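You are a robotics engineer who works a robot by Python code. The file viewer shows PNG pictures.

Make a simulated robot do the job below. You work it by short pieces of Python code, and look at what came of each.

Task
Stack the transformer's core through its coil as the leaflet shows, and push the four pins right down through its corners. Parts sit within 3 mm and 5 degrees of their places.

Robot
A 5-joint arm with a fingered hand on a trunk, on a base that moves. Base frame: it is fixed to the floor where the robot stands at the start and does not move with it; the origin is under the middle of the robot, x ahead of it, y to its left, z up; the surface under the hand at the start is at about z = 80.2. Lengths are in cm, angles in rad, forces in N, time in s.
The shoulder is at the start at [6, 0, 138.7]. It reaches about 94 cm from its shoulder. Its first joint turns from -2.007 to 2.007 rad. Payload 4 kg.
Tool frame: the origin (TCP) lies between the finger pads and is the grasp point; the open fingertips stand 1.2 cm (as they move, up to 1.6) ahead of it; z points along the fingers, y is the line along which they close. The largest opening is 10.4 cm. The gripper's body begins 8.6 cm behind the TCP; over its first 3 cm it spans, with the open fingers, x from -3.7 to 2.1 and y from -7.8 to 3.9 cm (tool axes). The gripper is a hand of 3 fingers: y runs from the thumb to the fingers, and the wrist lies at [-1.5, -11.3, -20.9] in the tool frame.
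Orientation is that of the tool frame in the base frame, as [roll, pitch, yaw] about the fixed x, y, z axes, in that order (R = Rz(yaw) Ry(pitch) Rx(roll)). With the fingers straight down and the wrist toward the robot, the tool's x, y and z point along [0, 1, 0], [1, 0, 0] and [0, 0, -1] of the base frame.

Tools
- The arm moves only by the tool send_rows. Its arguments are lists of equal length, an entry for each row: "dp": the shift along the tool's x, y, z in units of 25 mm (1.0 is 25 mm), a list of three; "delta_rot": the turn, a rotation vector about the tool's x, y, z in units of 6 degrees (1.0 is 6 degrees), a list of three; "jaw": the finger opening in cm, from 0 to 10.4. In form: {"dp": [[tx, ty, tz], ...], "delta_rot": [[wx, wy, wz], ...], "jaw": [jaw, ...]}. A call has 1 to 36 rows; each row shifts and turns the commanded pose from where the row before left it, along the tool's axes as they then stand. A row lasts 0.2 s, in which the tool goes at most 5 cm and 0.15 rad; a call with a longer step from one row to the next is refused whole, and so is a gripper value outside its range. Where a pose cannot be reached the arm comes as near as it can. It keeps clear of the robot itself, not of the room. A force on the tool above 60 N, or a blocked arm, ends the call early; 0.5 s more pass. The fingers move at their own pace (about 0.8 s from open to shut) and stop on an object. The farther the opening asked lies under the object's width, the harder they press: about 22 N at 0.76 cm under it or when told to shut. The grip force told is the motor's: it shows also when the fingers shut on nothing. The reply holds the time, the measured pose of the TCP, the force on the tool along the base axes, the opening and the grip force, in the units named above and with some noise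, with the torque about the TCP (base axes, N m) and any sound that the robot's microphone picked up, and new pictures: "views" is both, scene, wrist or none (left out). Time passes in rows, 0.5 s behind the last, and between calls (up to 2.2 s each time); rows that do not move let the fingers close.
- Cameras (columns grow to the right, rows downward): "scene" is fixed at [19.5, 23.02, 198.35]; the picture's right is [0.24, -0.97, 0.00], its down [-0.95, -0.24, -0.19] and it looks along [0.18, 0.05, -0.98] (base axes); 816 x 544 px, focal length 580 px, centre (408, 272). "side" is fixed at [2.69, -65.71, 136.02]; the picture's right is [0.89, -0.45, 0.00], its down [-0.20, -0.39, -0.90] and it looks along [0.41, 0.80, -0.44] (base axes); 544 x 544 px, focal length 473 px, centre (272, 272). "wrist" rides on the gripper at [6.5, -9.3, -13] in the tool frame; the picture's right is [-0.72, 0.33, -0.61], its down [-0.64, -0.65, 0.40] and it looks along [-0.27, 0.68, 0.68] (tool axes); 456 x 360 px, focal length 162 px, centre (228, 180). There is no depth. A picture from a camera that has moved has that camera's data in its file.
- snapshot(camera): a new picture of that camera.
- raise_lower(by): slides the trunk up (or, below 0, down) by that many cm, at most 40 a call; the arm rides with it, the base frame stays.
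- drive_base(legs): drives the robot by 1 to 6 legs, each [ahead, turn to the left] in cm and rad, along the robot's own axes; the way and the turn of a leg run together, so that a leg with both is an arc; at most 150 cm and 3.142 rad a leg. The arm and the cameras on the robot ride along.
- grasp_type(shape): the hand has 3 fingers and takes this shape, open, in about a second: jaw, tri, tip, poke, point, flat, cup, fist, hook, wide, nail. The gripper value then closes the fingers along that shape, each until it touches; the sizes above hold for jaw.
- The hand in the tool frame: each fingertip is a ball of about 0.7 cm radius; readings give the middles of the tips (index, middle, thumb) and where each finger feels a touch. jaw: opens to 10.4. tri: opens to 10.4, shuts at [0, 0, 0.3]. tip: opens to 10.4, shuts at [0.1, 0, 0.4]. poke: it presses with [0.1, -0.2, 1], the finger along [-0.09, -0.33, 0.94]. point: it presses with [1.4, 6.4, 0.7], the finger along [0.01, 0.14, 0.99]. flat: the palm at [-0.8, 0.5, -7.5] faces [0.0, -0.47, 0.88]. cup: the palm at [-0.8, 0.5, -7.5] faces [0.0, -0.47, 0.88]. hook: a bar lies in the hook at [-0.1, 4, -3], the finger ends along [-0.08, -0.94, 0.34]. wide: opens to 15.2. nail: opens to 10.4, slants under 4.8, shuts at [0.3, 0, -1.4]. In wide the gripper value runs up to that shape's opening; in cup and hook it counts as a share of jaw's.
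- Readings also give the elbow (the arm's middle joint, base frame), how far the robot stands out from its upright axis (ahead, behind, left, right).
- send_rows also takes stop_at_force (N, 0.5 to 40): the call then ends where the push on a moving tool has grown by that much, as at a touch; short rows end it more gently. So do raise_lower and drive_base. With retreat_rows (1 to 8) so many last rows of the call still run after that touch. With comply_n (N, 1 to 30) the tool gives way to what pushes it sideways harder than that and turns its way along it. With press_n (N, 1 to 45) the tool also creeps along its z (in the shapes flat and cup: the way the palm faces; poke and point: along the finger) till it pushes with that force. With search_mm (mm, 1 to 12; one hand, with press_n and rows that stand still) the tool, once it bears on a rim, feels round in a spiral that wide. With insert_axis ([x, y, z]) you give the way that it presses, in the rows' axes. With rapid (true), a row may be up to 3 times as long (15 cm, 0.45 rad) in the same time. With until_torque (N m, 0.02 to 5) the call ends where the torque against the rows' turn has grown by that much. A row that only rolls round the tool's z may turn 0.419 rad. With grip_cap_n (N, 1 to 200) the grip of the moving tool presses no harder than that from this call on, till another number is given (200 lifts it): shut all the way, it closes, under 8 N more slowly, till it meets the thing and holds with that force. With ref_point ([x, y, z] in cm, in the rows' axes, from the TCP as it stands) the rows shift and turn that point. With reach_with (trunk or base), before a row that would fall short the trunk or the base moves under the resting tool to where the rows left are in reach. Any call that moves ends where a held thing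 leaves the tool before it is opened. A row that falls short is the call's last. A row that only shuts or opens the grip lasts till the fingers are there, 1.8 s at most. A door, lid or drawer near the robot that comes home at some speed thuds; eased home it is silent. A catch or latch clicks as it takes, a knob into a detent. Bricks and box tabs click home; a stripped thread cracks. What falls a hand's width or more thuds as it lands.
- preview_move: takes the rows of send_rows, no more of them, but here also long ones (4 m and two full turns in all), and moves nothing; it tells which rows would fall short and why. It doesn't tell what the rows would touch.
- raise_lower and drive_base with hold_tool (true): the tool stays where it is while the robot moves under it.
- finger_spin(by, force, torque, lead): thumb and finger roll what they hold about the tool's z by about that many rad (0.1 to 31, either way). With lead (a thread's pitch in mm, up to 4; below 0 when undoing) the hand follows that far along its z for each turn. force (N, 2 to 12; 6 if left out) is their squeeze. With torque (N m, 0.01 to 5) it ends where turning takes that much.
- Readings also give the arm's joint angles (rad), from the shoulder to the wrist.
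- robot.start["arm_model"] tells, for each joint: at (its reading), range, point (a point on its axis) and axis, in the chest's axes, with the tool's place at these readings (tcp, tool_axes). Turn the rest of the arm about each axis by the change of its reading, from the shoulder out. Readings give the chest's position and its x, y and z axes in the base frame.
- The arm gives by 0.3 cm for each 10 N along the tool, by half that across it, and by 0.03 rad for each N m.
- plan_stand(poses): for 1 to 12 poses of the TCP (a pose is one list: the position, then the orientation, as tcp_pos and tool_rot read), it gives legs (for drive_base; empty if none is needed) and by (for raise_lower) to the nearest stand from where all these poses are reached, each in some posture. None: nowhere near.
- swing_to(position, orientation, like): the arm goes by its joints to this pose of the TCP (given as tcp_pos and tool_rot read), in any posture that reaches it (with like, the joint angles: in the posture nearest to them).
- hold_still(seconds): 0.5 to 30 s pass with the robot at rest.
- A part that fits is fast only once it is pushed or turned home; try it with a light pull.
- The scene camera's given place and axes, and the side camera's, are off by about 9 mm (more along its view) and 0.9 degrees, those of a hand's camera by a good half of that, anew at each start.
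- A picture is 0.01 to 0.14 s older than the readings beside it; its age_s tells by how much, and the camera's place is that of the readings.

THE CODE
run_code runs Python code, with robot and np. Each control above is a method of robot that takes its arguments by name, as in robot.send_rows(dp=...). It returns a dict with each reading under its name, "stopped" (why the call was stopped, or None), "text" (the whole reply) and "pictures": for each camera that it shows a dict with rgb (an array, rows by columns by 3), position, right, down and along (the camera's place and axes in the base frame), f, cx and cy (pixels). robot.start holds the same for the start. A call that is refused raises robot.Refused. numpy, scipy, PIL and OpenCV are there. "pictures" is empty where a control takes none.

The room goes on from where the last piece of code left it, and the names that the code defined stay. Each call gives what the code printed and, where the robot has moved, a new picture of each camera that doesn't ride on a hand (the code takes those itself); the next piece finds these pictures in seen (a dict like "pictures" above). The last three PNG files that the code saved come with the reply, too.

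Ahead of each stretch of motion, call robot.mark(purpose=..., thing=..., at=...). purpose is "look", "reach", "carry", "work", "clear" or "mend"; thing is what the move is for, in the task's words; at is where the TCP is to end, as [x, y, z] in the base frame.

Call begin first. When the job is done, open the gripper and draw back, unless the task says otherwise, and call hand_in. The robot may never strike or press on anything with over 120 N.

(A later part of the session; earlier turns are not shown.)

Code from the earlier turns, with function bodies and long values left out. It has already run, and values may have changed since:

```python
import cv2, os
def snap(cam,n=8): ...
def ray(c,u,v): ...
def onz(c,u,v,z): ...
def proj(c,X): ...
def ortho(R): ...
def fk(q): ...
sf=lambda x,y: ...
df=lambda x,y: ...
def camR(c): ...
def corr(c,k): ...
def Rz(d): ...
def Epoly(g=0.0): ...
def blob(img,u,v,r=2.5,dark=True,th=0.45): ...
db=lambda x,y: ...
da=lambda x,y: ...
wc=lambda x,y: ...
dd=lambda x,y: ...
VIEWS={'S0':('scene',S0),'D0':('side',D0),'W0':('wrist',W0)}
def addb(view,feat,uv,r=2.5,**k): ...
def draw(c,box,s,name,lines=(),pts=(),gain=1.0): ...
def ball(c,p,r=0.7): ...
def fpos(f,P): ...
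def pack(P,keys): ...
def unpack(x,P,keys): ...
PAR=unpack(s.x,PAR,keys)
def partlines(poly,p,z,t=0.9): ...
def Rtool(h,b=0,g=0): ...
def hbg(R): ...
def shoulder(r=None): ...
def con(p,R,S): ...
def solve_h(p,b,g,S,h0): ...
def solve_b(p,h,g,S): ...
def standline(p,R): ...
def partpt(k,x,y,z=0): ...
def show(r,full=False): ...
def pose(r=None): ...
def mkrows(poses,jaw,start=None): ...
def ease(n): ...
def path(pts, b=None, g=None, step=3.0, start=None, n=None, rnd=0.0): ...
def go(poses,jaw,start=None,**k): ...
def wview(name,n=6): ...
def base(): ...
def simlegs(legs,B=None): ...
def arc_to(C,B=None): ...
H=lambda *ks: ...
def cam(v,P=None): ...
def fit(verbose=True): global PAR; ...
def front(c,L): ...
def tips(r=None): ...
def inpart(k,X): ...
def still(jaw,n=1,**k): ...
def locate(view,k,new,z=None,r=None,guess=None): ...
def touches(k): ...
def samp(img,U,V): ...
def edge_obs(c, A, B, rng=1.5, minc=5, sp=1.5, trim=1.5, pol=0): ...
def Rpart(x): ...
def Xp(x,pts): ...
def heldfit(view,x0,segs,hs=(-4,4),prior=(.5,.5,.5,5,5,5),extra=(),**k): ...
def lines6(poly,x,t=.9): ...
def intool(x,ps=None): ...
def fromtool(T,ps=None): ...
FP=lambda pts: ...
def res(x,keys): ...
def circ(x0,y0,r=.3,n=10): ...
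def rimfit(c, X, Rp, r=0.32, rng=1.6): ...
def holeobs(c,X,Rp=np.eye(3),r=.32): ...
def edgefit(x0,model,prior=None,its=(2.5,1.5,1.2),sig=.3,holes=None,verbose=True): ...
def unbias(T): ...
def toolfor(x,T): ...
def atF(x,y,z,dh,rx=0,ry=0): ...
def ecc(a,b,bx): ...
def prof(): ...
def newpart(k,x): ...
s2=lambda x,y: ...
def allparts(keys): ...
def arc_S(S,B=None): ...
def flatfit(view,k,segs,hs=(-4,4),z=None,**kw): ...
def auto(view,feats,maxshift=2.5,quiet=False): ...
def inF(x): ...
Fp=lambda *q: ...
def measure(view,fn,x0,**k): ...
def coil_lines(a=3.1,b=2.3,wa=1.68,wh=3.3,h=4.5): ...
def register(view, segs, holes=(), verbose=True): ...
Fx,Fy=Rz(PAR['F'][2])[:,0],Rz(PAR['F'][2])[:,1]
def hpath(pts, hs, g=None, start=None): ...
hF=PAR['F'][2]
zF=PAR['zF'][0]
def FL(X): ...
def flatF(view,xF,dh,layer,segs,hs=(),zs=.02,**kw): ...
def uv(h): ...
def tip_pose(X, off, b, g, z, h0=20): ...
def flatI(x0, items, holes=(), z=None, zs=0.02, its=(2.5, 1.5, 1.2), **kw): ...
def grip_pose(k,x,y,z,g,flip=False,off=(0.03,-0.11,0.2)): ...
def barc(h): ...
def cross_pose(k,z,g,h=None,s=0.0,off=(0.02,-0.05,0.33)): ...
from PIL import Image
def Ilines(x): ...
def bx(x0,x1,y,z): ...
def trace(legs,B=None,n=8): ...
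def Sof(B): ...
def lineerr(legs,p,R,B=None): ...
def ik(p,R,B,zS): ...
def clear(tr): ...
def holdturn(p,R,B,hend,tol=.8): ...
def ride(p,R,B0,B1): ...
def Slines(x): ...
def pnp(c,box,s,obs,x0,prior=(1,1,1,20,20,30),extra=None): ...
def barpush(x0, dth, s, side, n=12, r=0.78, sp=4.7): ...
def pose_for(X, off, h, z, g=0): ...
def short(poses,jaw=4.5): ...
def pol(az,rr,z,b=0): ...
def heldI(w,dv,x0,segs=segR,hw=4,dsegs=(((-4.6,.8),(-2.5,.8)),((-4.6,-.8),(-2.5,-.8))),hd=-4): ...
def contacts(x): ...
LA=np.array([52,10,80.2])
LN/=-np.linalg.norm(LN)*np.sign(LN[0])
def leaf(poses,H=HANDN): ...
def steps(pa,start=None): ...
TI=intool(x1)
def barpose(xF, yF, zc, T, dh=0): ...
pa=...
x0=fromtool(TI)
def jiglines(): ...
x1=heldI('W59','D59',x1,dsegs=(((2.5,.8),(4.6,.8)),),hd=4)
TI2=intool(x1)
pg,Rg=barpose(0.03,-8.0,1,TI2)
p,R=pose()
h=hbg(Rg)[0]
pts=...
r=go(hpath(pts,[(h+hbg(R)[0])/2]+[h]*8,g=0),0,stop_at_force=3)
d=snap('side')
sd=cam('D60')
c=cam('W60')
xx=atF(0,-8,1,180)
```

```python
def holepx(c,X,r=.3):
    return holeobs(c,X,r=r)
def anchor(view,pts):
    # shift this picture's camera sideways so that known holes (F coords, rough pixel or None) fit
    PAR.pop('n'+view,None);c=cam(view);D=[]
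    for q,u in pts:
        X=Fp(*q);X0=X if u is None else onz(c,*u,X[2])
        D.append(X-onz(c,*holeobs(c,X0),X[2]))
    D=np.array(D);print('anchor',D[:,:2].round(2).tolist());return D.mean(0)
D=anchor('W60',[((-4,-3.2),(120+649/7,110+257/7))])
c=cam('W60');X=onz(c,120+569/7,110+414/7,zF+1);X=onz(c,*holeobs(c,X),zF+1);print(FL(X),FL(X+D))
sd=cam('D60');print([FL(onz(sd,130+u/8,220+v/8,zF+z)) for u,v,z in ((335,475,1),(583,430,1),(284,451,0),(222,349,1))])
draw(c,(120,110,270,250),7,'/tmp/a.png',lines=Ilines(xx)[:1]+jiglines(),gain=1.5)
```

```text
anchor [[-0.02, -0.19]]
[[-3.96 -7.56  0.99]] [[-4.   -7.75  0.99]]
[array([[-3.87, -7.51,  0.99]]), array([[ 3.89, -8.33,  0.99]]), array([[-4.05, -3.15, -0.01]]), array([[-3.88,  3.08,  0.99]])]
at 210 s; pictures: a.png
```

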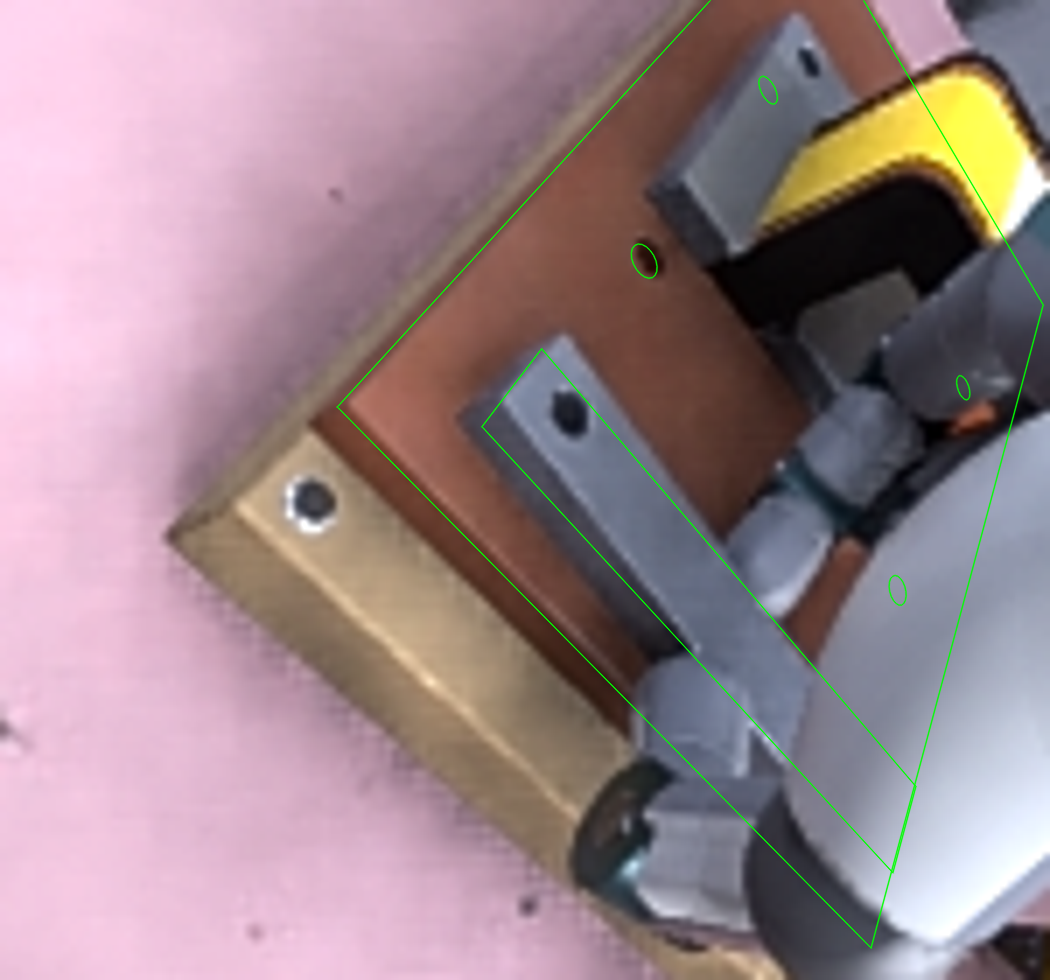

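```python
p,R=pose();hh=hF+90
IDXT=np.array([0.05,3.35,0.35])
def idx(xF,yF,zc,h=None): return pose_for(Fp(xF,yF),IDXT,hh if h is None else h,zF+zc)
a=idx(0.1,-9.85,2.2);b=idx(0.1,-9.85,1.0);print(a[0],b[0],hbg(b[1]))
robot.mark(purpose='clear',thing='I bar for the first layer',at=a[0].round(1).tolist())
pa=hpath([p,p,p+[0,0,.6],p+[0,0,1.3],(p+[0,0,1.6])*.6+a[0]*.4,(p+[0,0,2.3])*.25+a[0]*.75,a[0],a[0]],np.linspace(hbg(R)[0],hh,8),g=0)
jw=[2.2,2.2,2.2,2.2,2.6,3.6,5.2,5.2]
print(short(pa+[b]))
r=go(pa,jw)
c=wview('W61');print(FL(tips()))
D=anchor('W61',[((-4,-3.2),None)]);c=cam('W61')
xx=atF(0,-8,1,175)
draw(c,(120,90,290,250),6,'/tmp/a.png',lines=Ilines(xx)[:1]+jiglines(),pts=list(tips()),gain=1.5)
```

```text
[31.31 31.45 85.74] [31.31 31.45 84.54] [ 94.17 -15.02  -0.  ]
None
stop: None | t 211.7 tcp [31.32, 31.55, 85.61] hbg [ 94.11 -15.01  -0.25] F [-0.6, -0.6, 0.2] T [-0.01, -0.01, 0.0] open 5.26 grip 0.1
   q [-1.611, 1.58, 0.0, 1.997, 0.0, -1.129, -0.417] base [16.96, -0.32, -0.299] S [ 22.46  -1.75 143.8 ] tips [[-0.09, 3.24, -1.11], [-0.88, -0.39, -4.77], [0.01, -3.46, -1.21]] {"joints allow a turn about the tool's z of": [0.0, 0.0]}
   err pos [ 0.01  0.1  -0.13] rot(deg) [ 0.25  0.03 -0.05] con 0.0009
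[[ -0.12  -9.86   3.52]
 [ -0.31 -13.51   7.24]
 [ -0.25 -16.56   3.56]]
anchor [[0.06, -0.24]]
at 212 s; pictures: scene, side, a.png
```

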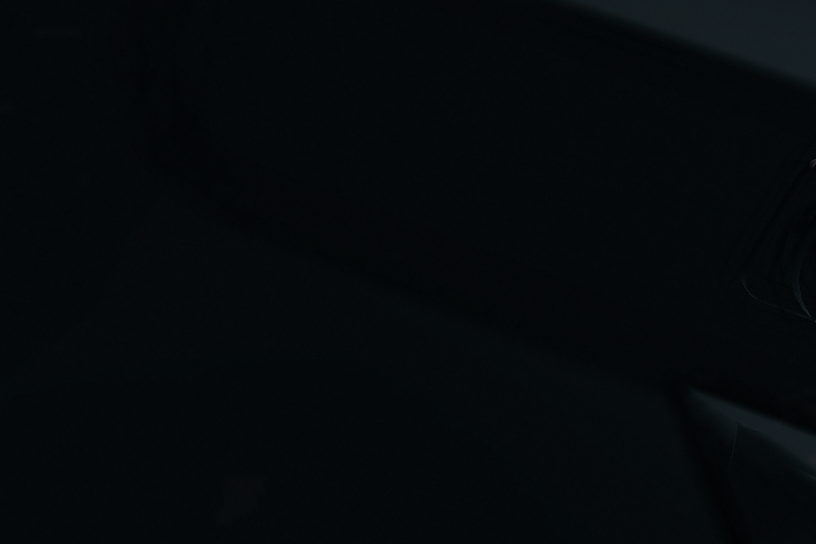

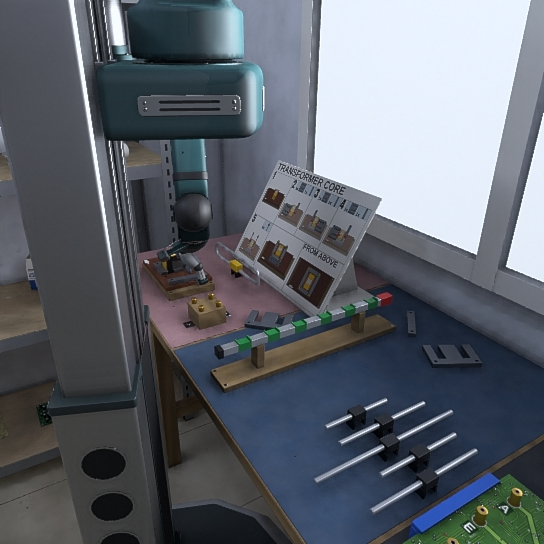

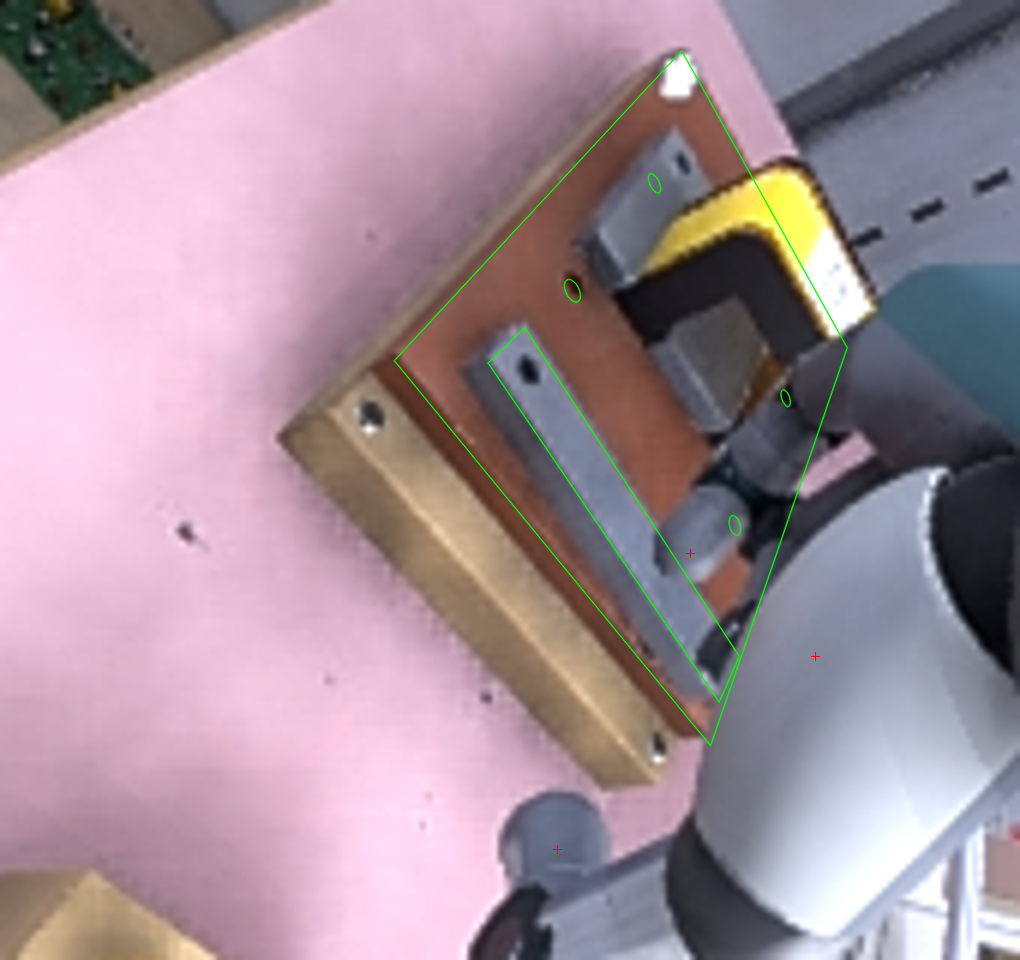

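```python
x=flatF('W61',[0,-7.85,-4],180,1,[((-3,.8),(4.6,.8)),((1,-.8),(4.6,-.8)),((4.8,-.8),(4.8,.8))],hs=(4,))
print('with anchor',x[:2]+(D@Rz(hF))[:2])
IDXO=np.array([0.03,5.8,0.22])
def idx(xF,yF,zc,h=None,g=14): return pose_for(Fp(xF,yF),IDXO,hh if h is None else h,zF+zc,g=g)
p,R=pose()
a=idx(0.25,-9.95,2.6);b=idx(0.25,-9.95,1.05);print(p,a[0],b[0],hbg(b[1]))
pa=[]
for t in (.15,.4,.7,1):
    q=p+(a[0]-p)*t;gg=14*t;pa.append((q,Rtool(hh,solve_b(q,hh,gg,shoulder()),gg)))
pa+=[a,idx(0.25,-9.95,1.8),idx(0.25,-9.9,1.2),idx(0.25,-9.7,1.05)]
print([ (FL(q+Q@np.array([0,-6,.2]))[0]+[0,0,zF-.9]).round(1).tolist() for q,Q in pa],short(pa,10.4))
robot.mark(purpose='work',thing='push the first layer I bar home',at=idx(0,-4.7,1.05)[0].round(1).tolist())
r=go(pa,[6,8,10.4,10.4,10.4,10.4,10.4,10.4],stop_at_force=4)
print(FL(tips()))
c=wview('W62');D=anchor('W62',[((-4,-3.2),None)]);c=cam('W62')
draw(c,(120,50,290,210),6,'/tmp/a.png',lines=Ilines(atF(x[0],x[1],1,180+x[2]))[:1]+jiglines(),pts=list(tips()),gain=1.5)
```

```text
fit [-0.095, -7.96, -6.275, 0.002] +- [0.02 0.04 0.51 0.02]
 seg res [0.1, -0.16, -0.43] [array([-0.03, -0.08])]
with anchor [-0.05 -8.21]
[31.32 31.55 85.61] [31.66 29.14 87.41] [31.66 29.14 85.86] [ 94.17 -10.63  14.  ]
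[[0.1, -19.5, 85.0], [0.2, -20.1, 85.8], [0.2, -20.7, 86.8], [0.3, -21.4, 87.8], [0.3, -21.4, 87.8], [0.3, -21.4, 87.0], [0.3, -21.3, 86.4], [0.3, -21.1, 86.2]] None
stop: None | t 214.3 tcp [31.61, 29.31, 86.02] hbg [ 94.04 -10.28  14.08] F [0.0, 0.1, -0.1] T [0.0, 0.01, 0.0] open 9.52 grip 0.1
   q [-1.588, 1.47, 0.0, 2.005, 0.0, -0.764, -0.431] base [16.96, -0.32, -0.299] S [ 22.46  -1.77 143.8 ] tips [[0.07, 5.65, 0.31], [-0.88, -0.39, -4.77], [0.06, -5.87, 0.19]] {"joints allow a turn about the tool's z of": [0.0, 0.0]}
   err pos [-0.03 -0.08  0.16] rot(deg) [-0.1   0.25 -0.19] con 0.0029
[[  0.2   -9.95   1.14]
 [  0.22 -14.55   7.62]
 [  0.16 -21.09   4.06]]
anchor [[0.13, -0.2]]
at 214 s; pictures: scene, side, a.png
```

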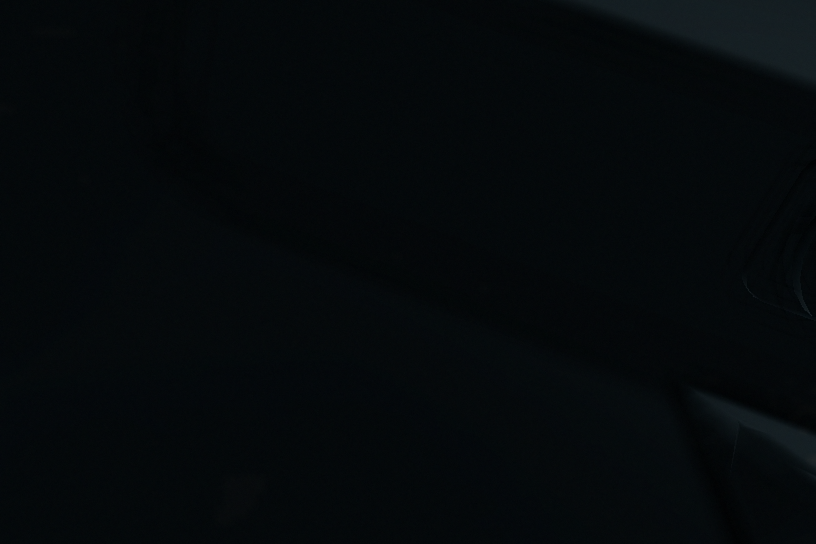

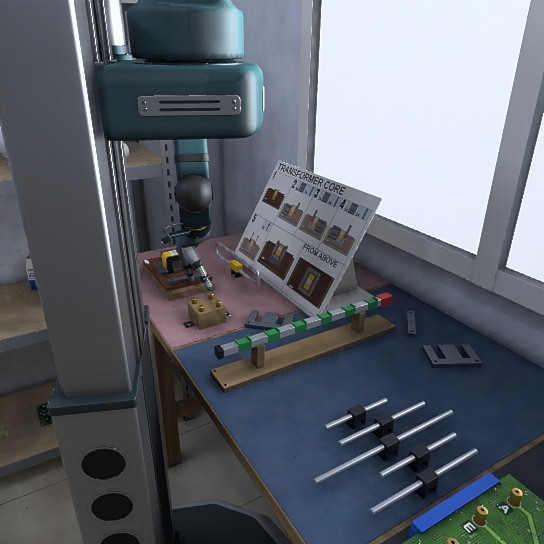

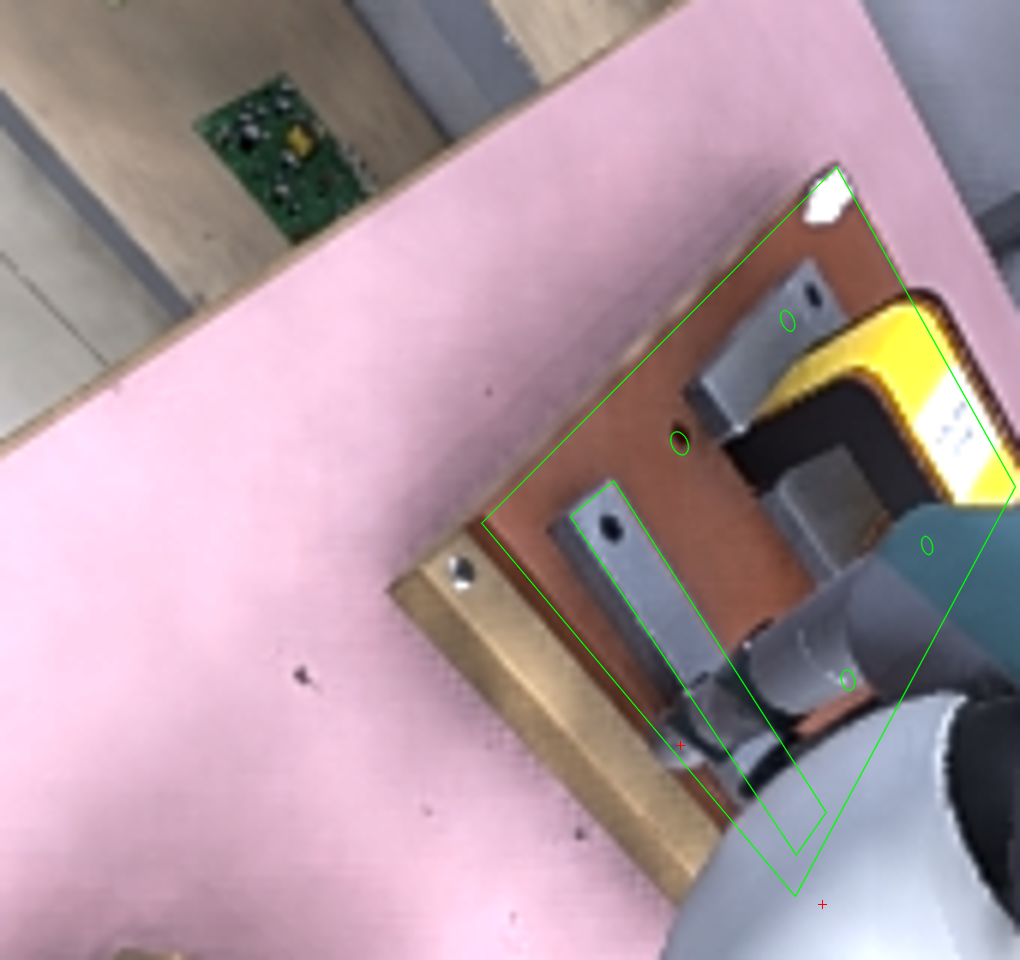

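```python
IDXO=np.array([0.06,5.68,0.28])
pa=[idx(0.25,y,1.0) for y in (-9.7,-9.3,-8.7,-8.0,-7.3,-6.8,-6.5)]
r=go(pa,10.4,stop_at_force=4)
print(FL(tips()))
c=wview('W63');D=anchor('W63',[((-4,-3.2),None)]);c=cam('W63');d=snap('side');VIEWS['D63']=('side',d)
draw(c,(150,70,290,210),7,'/tmp/a.png',lines=Ilines(atF(0,-4.9,1,180))[:1]+jiglines(),pts=list(tips()),gain=1.5)
```

```text
stop: None | t 218.4 tcp [31.52, 32.81, 85.67] hbg [94.39 -9.57 14.05] F [-0.1, -0.2, -0.6] T [-0.03, -0.01, -0.01] open 9.41 grip 0.2
   q [-1.616, 1.457, 0.0, 1.92, 0.0, -0.663, -0.401] base [16.96, -0.32, -0.299] S [ 22.45  -1.76 143.8 ] tips [[0.03, 5.6, 0.31], [-0.88, -0.39, -4.77], [0.06, -5.87, 0.19]] {"joints allow a turn about the tool's z of": [0.0, 0.0]}
   err pos [ 0.1   0.09 -0.17] rot(deg) [-0.06  0.04  0.21] con 0.0037
[[  0.37  -6.5    0.81]
 [  0.44 -11.06   7.27]
 [  0.36 -17.6    3.7 ]]
anchor [[0.01, -0.27]]
at 219 s; pictures: scene, side, a.png
```

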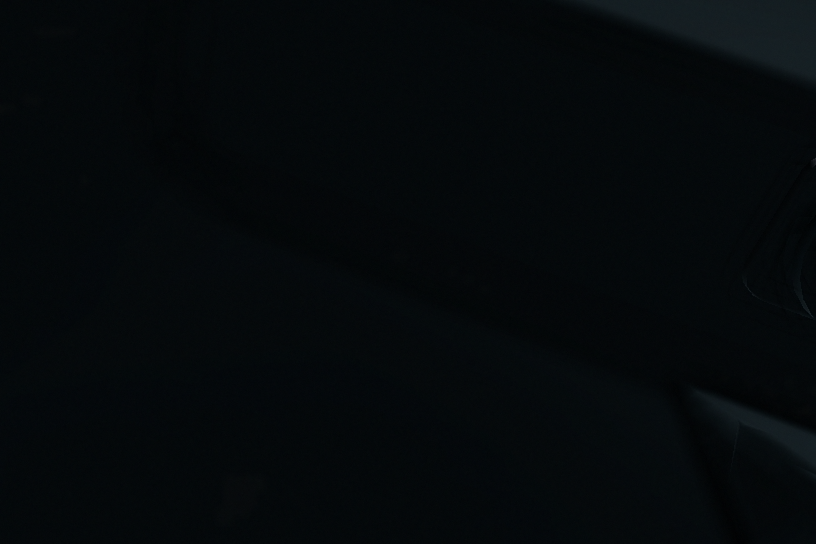

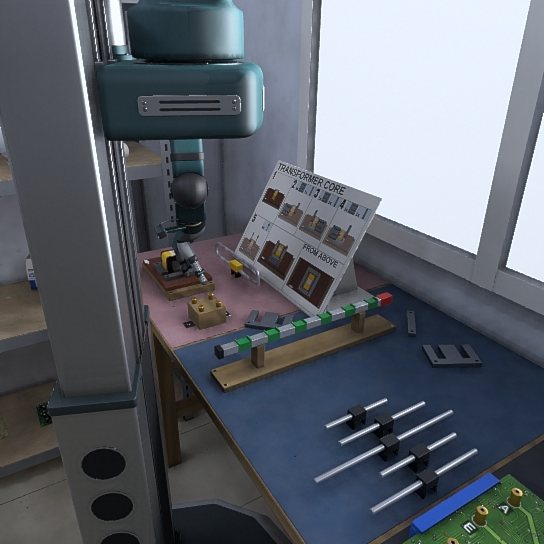

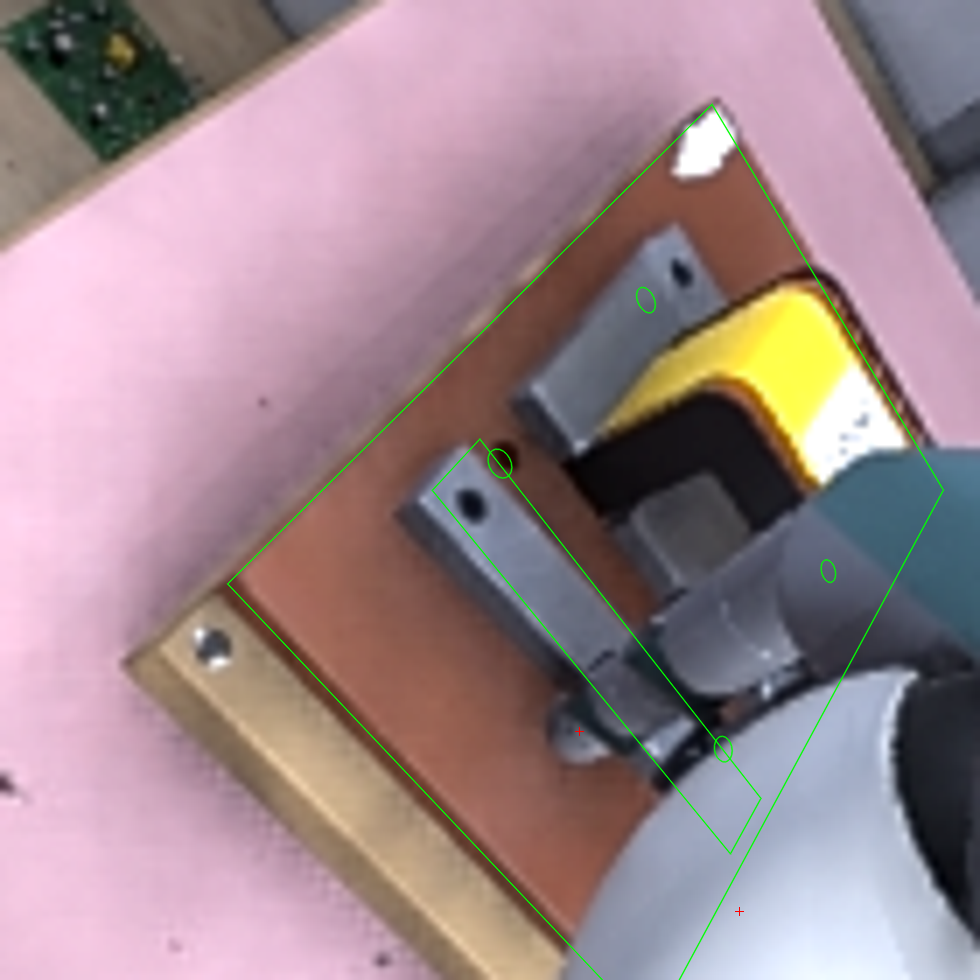

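```python
segN=[((0.8,.8),(4.6,.8)),((0.8,-.8),(4.6,-.8)),((4.8,-.8),(4.8,.8))]   # near end of a bar seen from the right-hand stand (part turned by 180)
def holeF(view,u,z):
    c=cam(view);X=onz(c,*u,zF+z);return FL(onz(c,*holeobs(c,X),zF+z))[0]
hn=holeF('W63',(150+472/7,70+506/7),1);he=holeF('W63',(150+681/7,70+273/7),1);hj=holeF('W63',(150+504/7,70+457/7),0)
print(hn,he,hj)
x=flatF('W63',[hn[0]+4,hn[1]+.3,4],180,1,segN,hs=(4,))
xe=flatF('W63',[0,3.3,0.6],180,1,[((4.8,0),(4.8,5.4)),((4.8,5.6),(3.3,5.6)),((4.7,-.8),(3.3,-.8))],hs=(4,))
draw(cam('W63'),(190,90,270,190),10,'/tmp/a.png',lines=Ilines(atF(x[0],x[1],1,180+x[2]))[:1]+jiglines()+[Xp(atF(xe[0],xe[1],1,180+xe[2]),np.c_[Epoly(),np.zeros(len(Epoly()))])],gain=1.6)
```

```text
[-4.09 -5.21  0.99] [-4.02  3.43  0.99] [-3.99 -2.92 -0.01]
fit [-0.124, -4.923, 4.282, 0.003] +- [0.02 0.05 0.82 0.02]
 seg res [0.14, -0.18, -0.11] [array([-0.1 , -0.11])]
fit [-0.257, 3.487, 3.081, 0.003] +- [0.05 0.07 0.79 0.02]
 seg res [-0.06, -0.05, 0.75] [array([-1.27, -0.84])]
at 219 s; pictures: a.png
```

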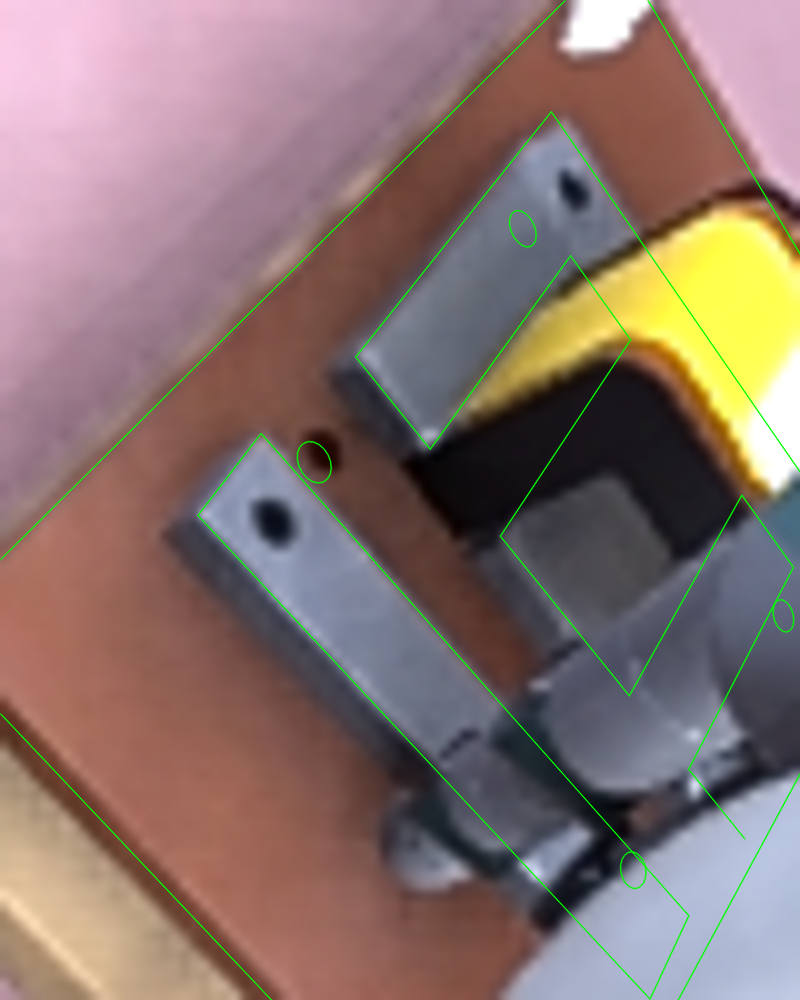

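```python
p,R=pose();g=hbg(R)[2]
pts=[p+Fx*.11*t+Fy*1.93*t+[0,0,.05] for t in (.15,.4,.65,.85,.95,1)]
r=go(hpath(pts,hbg(R)[0],g=g),10.4)
print(FL(tips()))
c=wview('W64');c=cam('W64')
hn=holeF('W64',proj(c,Fp(-4.0,-3.0,1))[0],1);he=holeF('W64',proj(c,Fp(-4,3.43,1))[0],1);print(hn,he,he-hn)
x=flatF('W64',[hn[0]+4,hn[1],0],180,1,segN[1:],hs=(4,))
draw(c,(190,100,270,200),10,'/tmp/a.png',lines=Ilines(atF(x[0],x[1],1,180+x[2]))[:1]+jiglines()[:1],gain=1.6)
draw(c,(190,100,270,200),10,'/tmp/b.png',gain=1.8)
```

```text
stop: None | t 222.1 tcp [31.36, 34.69, 85.65] hbg [94.56 -9.34 14.12] F [0.0, -1.4, 0.8] T [0.04, 0.04, -0.02] open 9.8 grip 0.1
   q [-1.628, 1.45, 0.0, 1.876, 0.0, -0.609, -0.391] base [16.96, -0.32, -0.299] S [ 22.46  -1.79 143.81] tips [[-0.05, 5.81, 0.27], [-0.88, -0.39, -4.77], [0.06, -5.87, 0.19]] {'touch': [[0.18, 6.34, -0.03], None, None], "joints allow a turn about the tool's z of": [0.0, 0.0]}
   err pos [-0.13 -0.05 -0.07] rot(deg) [-0.07  0.04  0.15] con 0.0001
[[  0.4   -4.4    0.78]
 [  0.43  -9.16   7.25]
 [  0.35 -15.71   3.69]]
[-4.24 -3.08  0.99] [-4.11  3.32  0.99] [0.13 6.4  0.  ]
fit [-0.251, -2.93, 2.243, 0.001] +- [0.02 0.07 1.12 0.02]
 seg res [-0.04, -0.04] [array([ 0.  , -0.07])]
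at 222 s; pictures: scene, side, a.png, b.png
```

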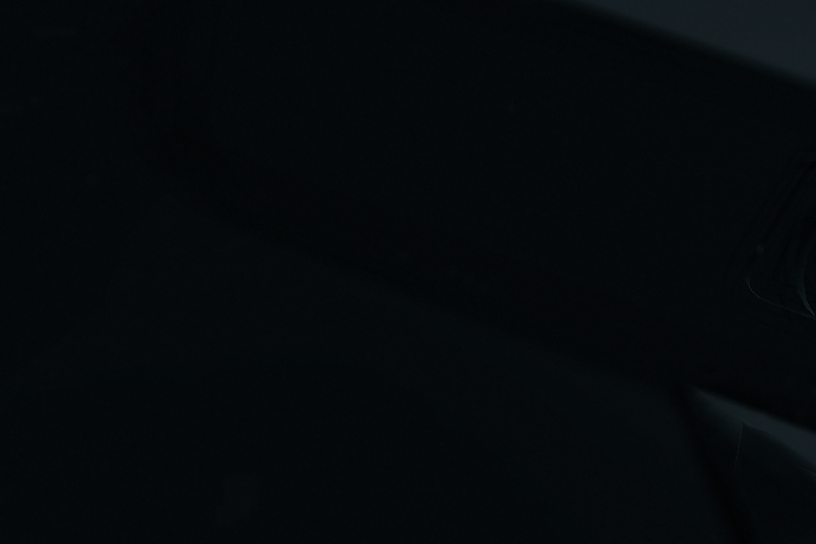

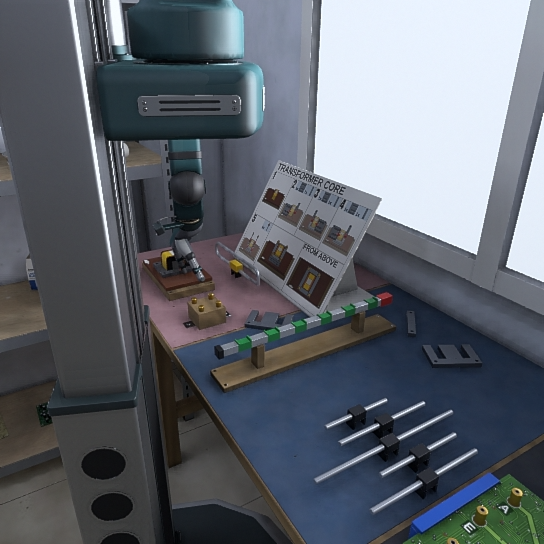

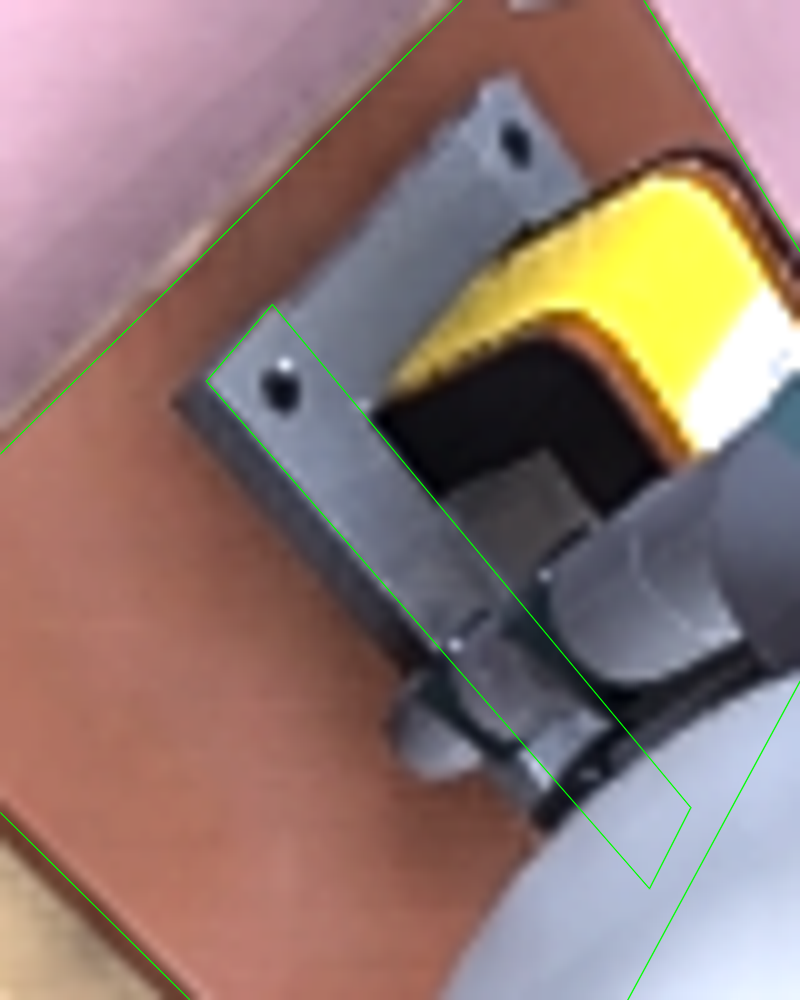

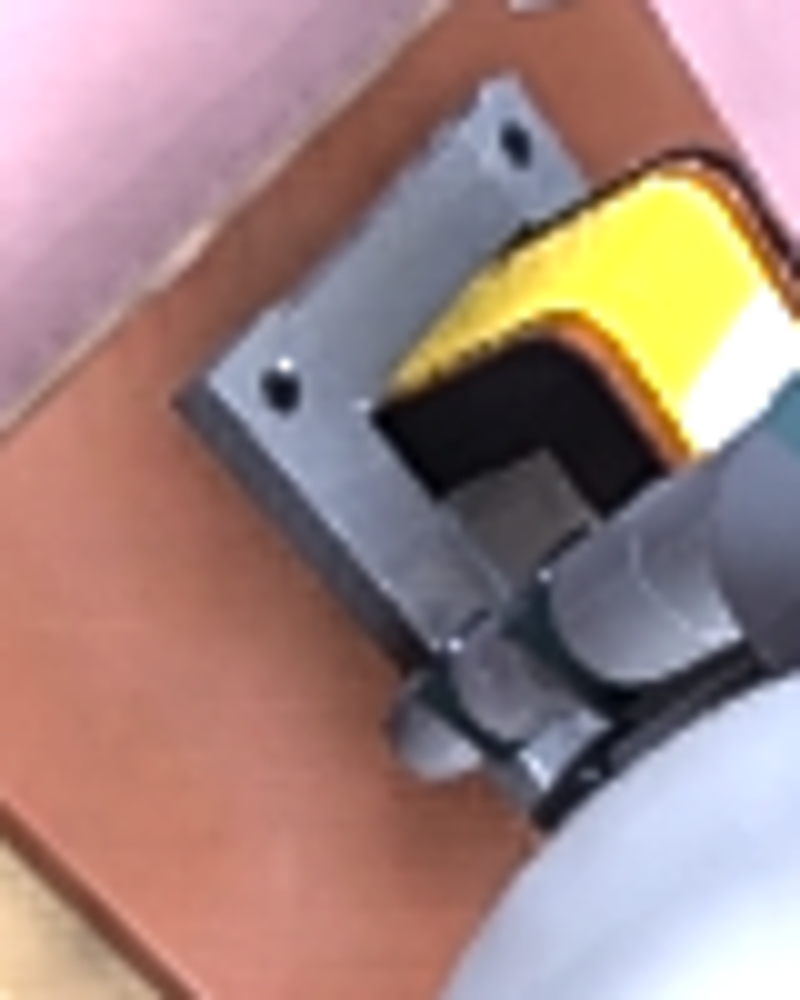

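```python
sc=cam('S0')
def onleaf(c,u,v):
    d=ray(c,u,v);p=np.array(c['position']);return p+d*((LA-p)@LN)/(d@LN)
P5=onleaf(sc,353,174);print(P5)
ex=np.array([49,51.6,80.2])-LA;ex/=-np.linalg.norm(ex);ey=np.cross(LN,ex);ey*=np.sign(ey[2])
out=[]
for k,(kind,v) in VIEWS.items():
    c=cam(k);dd=(P5-c['position'])@c['along']
    if dd>3:
        u=proj(c,P5)[0];hgt,wid=c['rgb'].shape[:2]
        if 10<u[0]<wid-10 and 10<u[1]<hgt-10:
            out.append((round(float(np.linalg.norm(proj(c,P5+ex*.5)-proj(c,P5-ex*.5))),1),round(float(np.linalg.norm(proj(c,P5+ey*.5)-proj(c,P5-ey*.5))),1),k))
out.sort(reverse=True);print(out[:16])
def rect(k,P,ex,ey,w,h,s,gain=1.4):
    c=cam(k);gx,gy=np.meshgrid(np.arange(-w,w,1/s),np.arange(h,-h,-1/s));X=P+gx.reshape(-1,1)*ex+gy.reshape(-1,1)*ey
    u=(proj(c,X)-.5).astype(np.float32);im=cv2.remap(c['rgb'],u[:,0].reshape(gx.shape),u[:,1].reshape(gx.shape),cv2.INTER_CUBIC)
    return np.clip(im.astype(float)*gain,0,255).astype(np.uint8)
ims=[rect(k,P5-ex*2-ey*2.5,ex,ey,5,6,36) for _,_,k in out[:12]]
Image.fromarray(np.vstack([np.hstack(ims[i:i+4]) for i in (0,4,8)])).save('/tmp/a.png')
```

```text
[55.88 42.35 90.83]
[(9.3, 9.0, 'W39'), (9.0, 11.0, 'W35'), (8.3, 6.9, 'W50'), (8.2, 11.0, 'W37'), (8.1, 10.7, 'W36'), (7.9, 10.2, 'W38'), (7.8, 6.6, 'W51'), (7.8, 6.6, 'W49'), (6.9, 7.7, 'W60'), (6.7, 7.3, 'W59'), (6.6, 6.2, 'W48'), (6.3, 8.3, 'W64'), (6.1, 6.6, 'W34'), (5.8, 7.8, 'W63'), (5.5, 5.9, 'W26'), (5.1, 7.1, 'W62')]
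at 222 s; pictures: a.png
```

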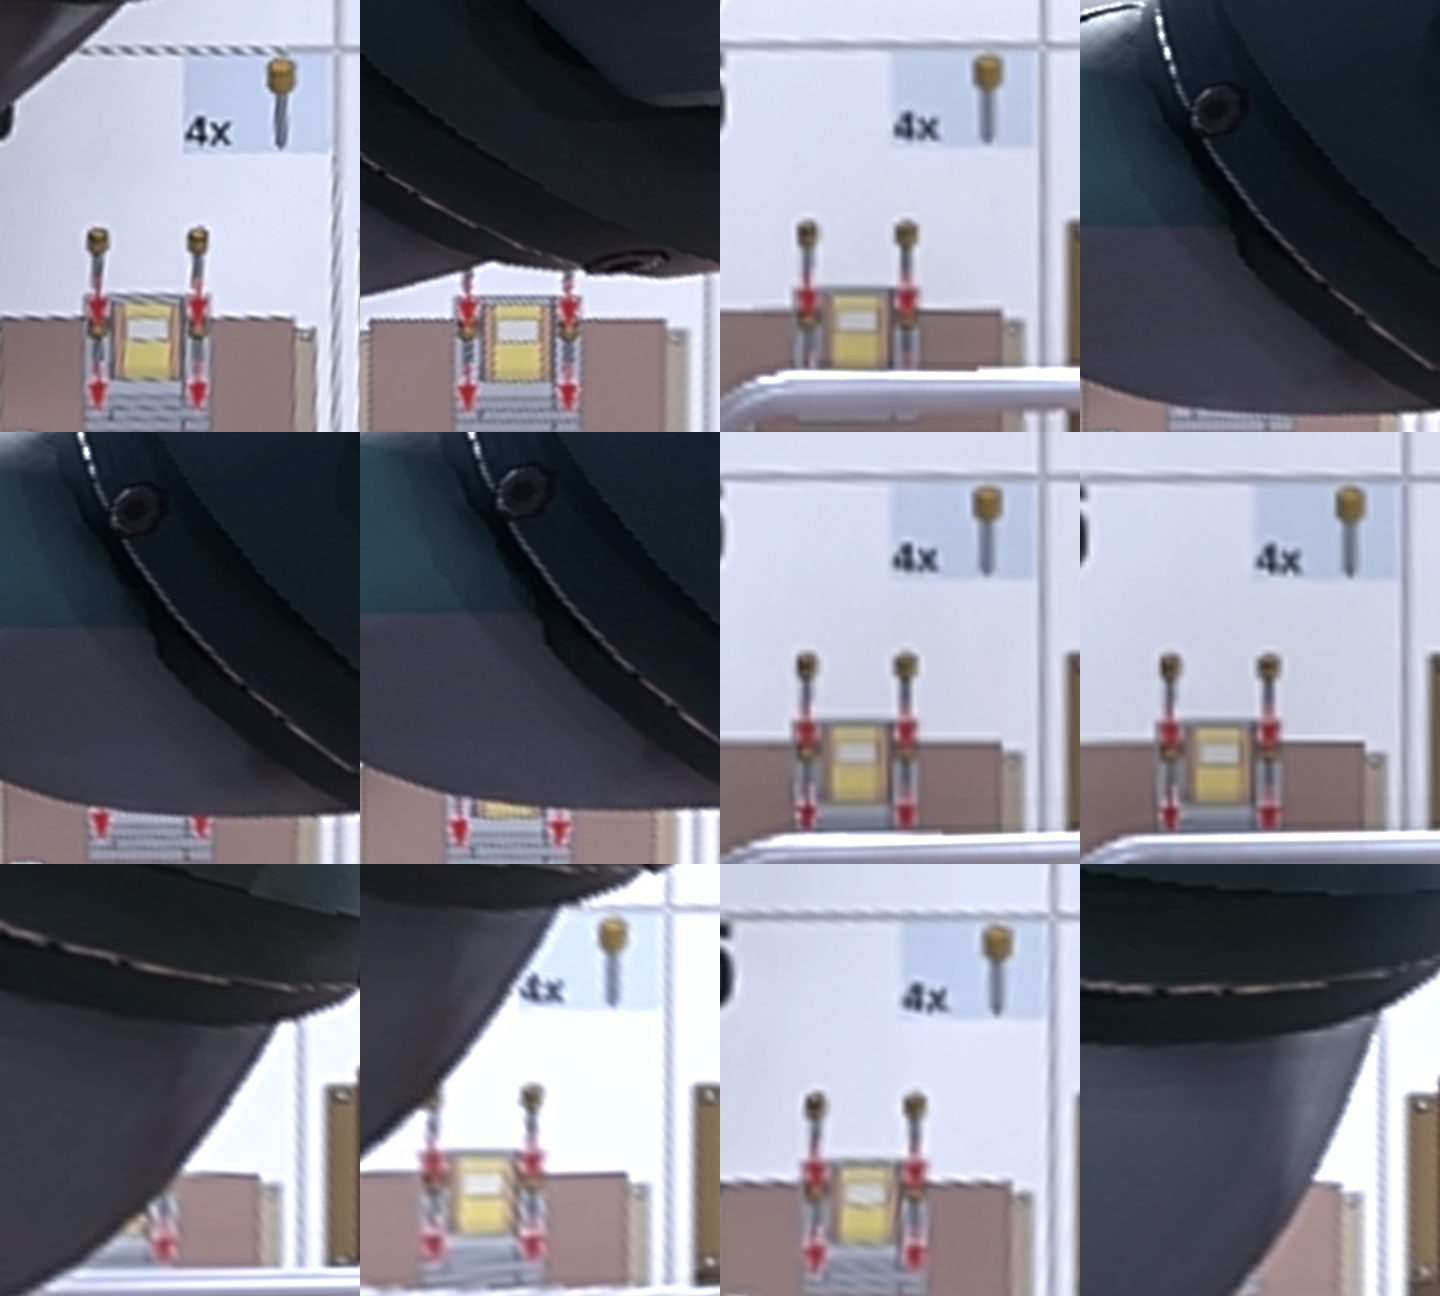

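```python
ims=[rect(k,P5+ex*0.7+ey*0.6,ex,ey,1.1,1.7,150,gain=1.1) for k in ('W39','W50','W51','W49','W48')]
Image.fromarray(np.hstack(ims)).save('/tmp/a.png')
```

```text
at 222 s; pictures: a.png
```

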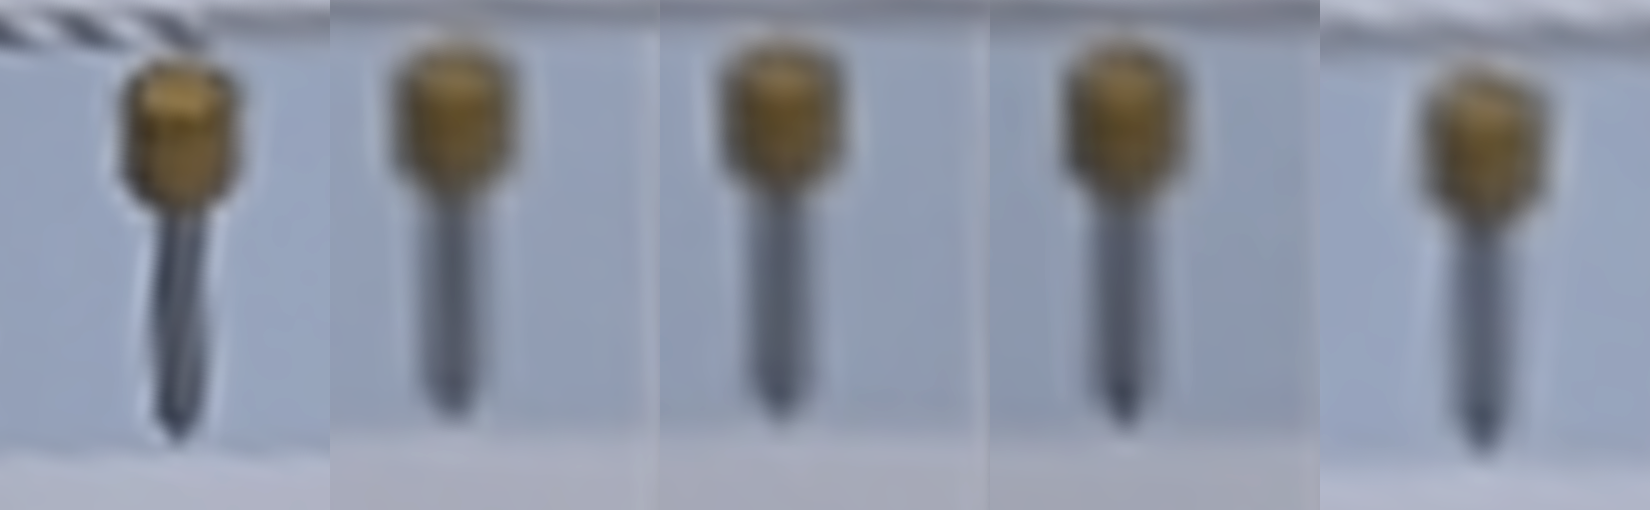

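```python
p,R=pose();t0=FL(p+R@IDXO)[0];print(t0)
h=hbg(R)[0];zc=t0[2]+.08
way=[(t0[0]-.3,t0[1]-.5),(-2,-5.1),(-4.5,-5.1),(-5.9,-4.7),(-6.2,-3.7),(-6.1,-3.05),(-5.85,-3.05),(-5.65,-3.05),(-5.49,-3.05),(-5.49,-3.05),(-5.49,-3.05),(-5.9,-3.05)]
pa=[idx(a,b,zc,h) for a,b in way]+[idx(-6,-3.6,zc+1.0,h),idx(-5.2,-5,zc+2,h),idx(-3,-6,zc+2.4,h),idx(-.5,-6.2,zc+2.5,h),idx(1.2,-6.2,zc+2.5,h)]
print(steps(pa),short(pa,10.4))
robot.mark(purpose='work',thing='nudge the first layer I bar flush',at=pa[8][0].round(1).tolist())
r=go(pa,10.4)
c=wview('W65');c=cam('W65')
hn=holeF('W65',proj(c,Fp(-4.0,-3.0,1))[0],1);he=holeF('W65',proj(c,Fp(-4,3.43,1))[0],1);print(hn,he,he-hn)
draw(c,(170,100,290,220),8,'/tmp/b.png',gain=1.8)
d=snap('side',16);VIEWS['D65']=('side',d);draw(cam('D65'),(135,235,225,300),11,'/tmp/a.png',gain=1.8)
```

```text
[ 0.3  -4.53  0.79]
(17, np.float64(2.5), np.float64(0.033)) None
stop: None | t 226.0 tcp [32.3, 33.2, 88.24] hbg [ 94.44 -10.28  14.08] F [-0.2, 0.4, -0.2] T [0.0, 0.01, 0.01] open 9.82 grip 0.1
   q [-1.599, 1.382, 0.0, 1.981, 0.0, -0.653, -0.428] base [16.96, -0.31, -0.299] S [ 22.46  -1.76 143.8 ] tips [[-0.01, 5.82, 0.19], [-0.88, -0.39, -4.77], [0.04, -5.91, 0.19]] {"joints allow a turn about the tool's z of": [0.0, 0.0]}
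   err pos [-0.08  0.11  0.03] rot(deg) [-0.09  0.18 -0.16] con 0.0004
[-4.08 -2.98  0.99] [-4.11  3.47  0.99] [-0.03  6.45  0.  ]
at 226 s; pictures: scene, side, b.png, a.png
```

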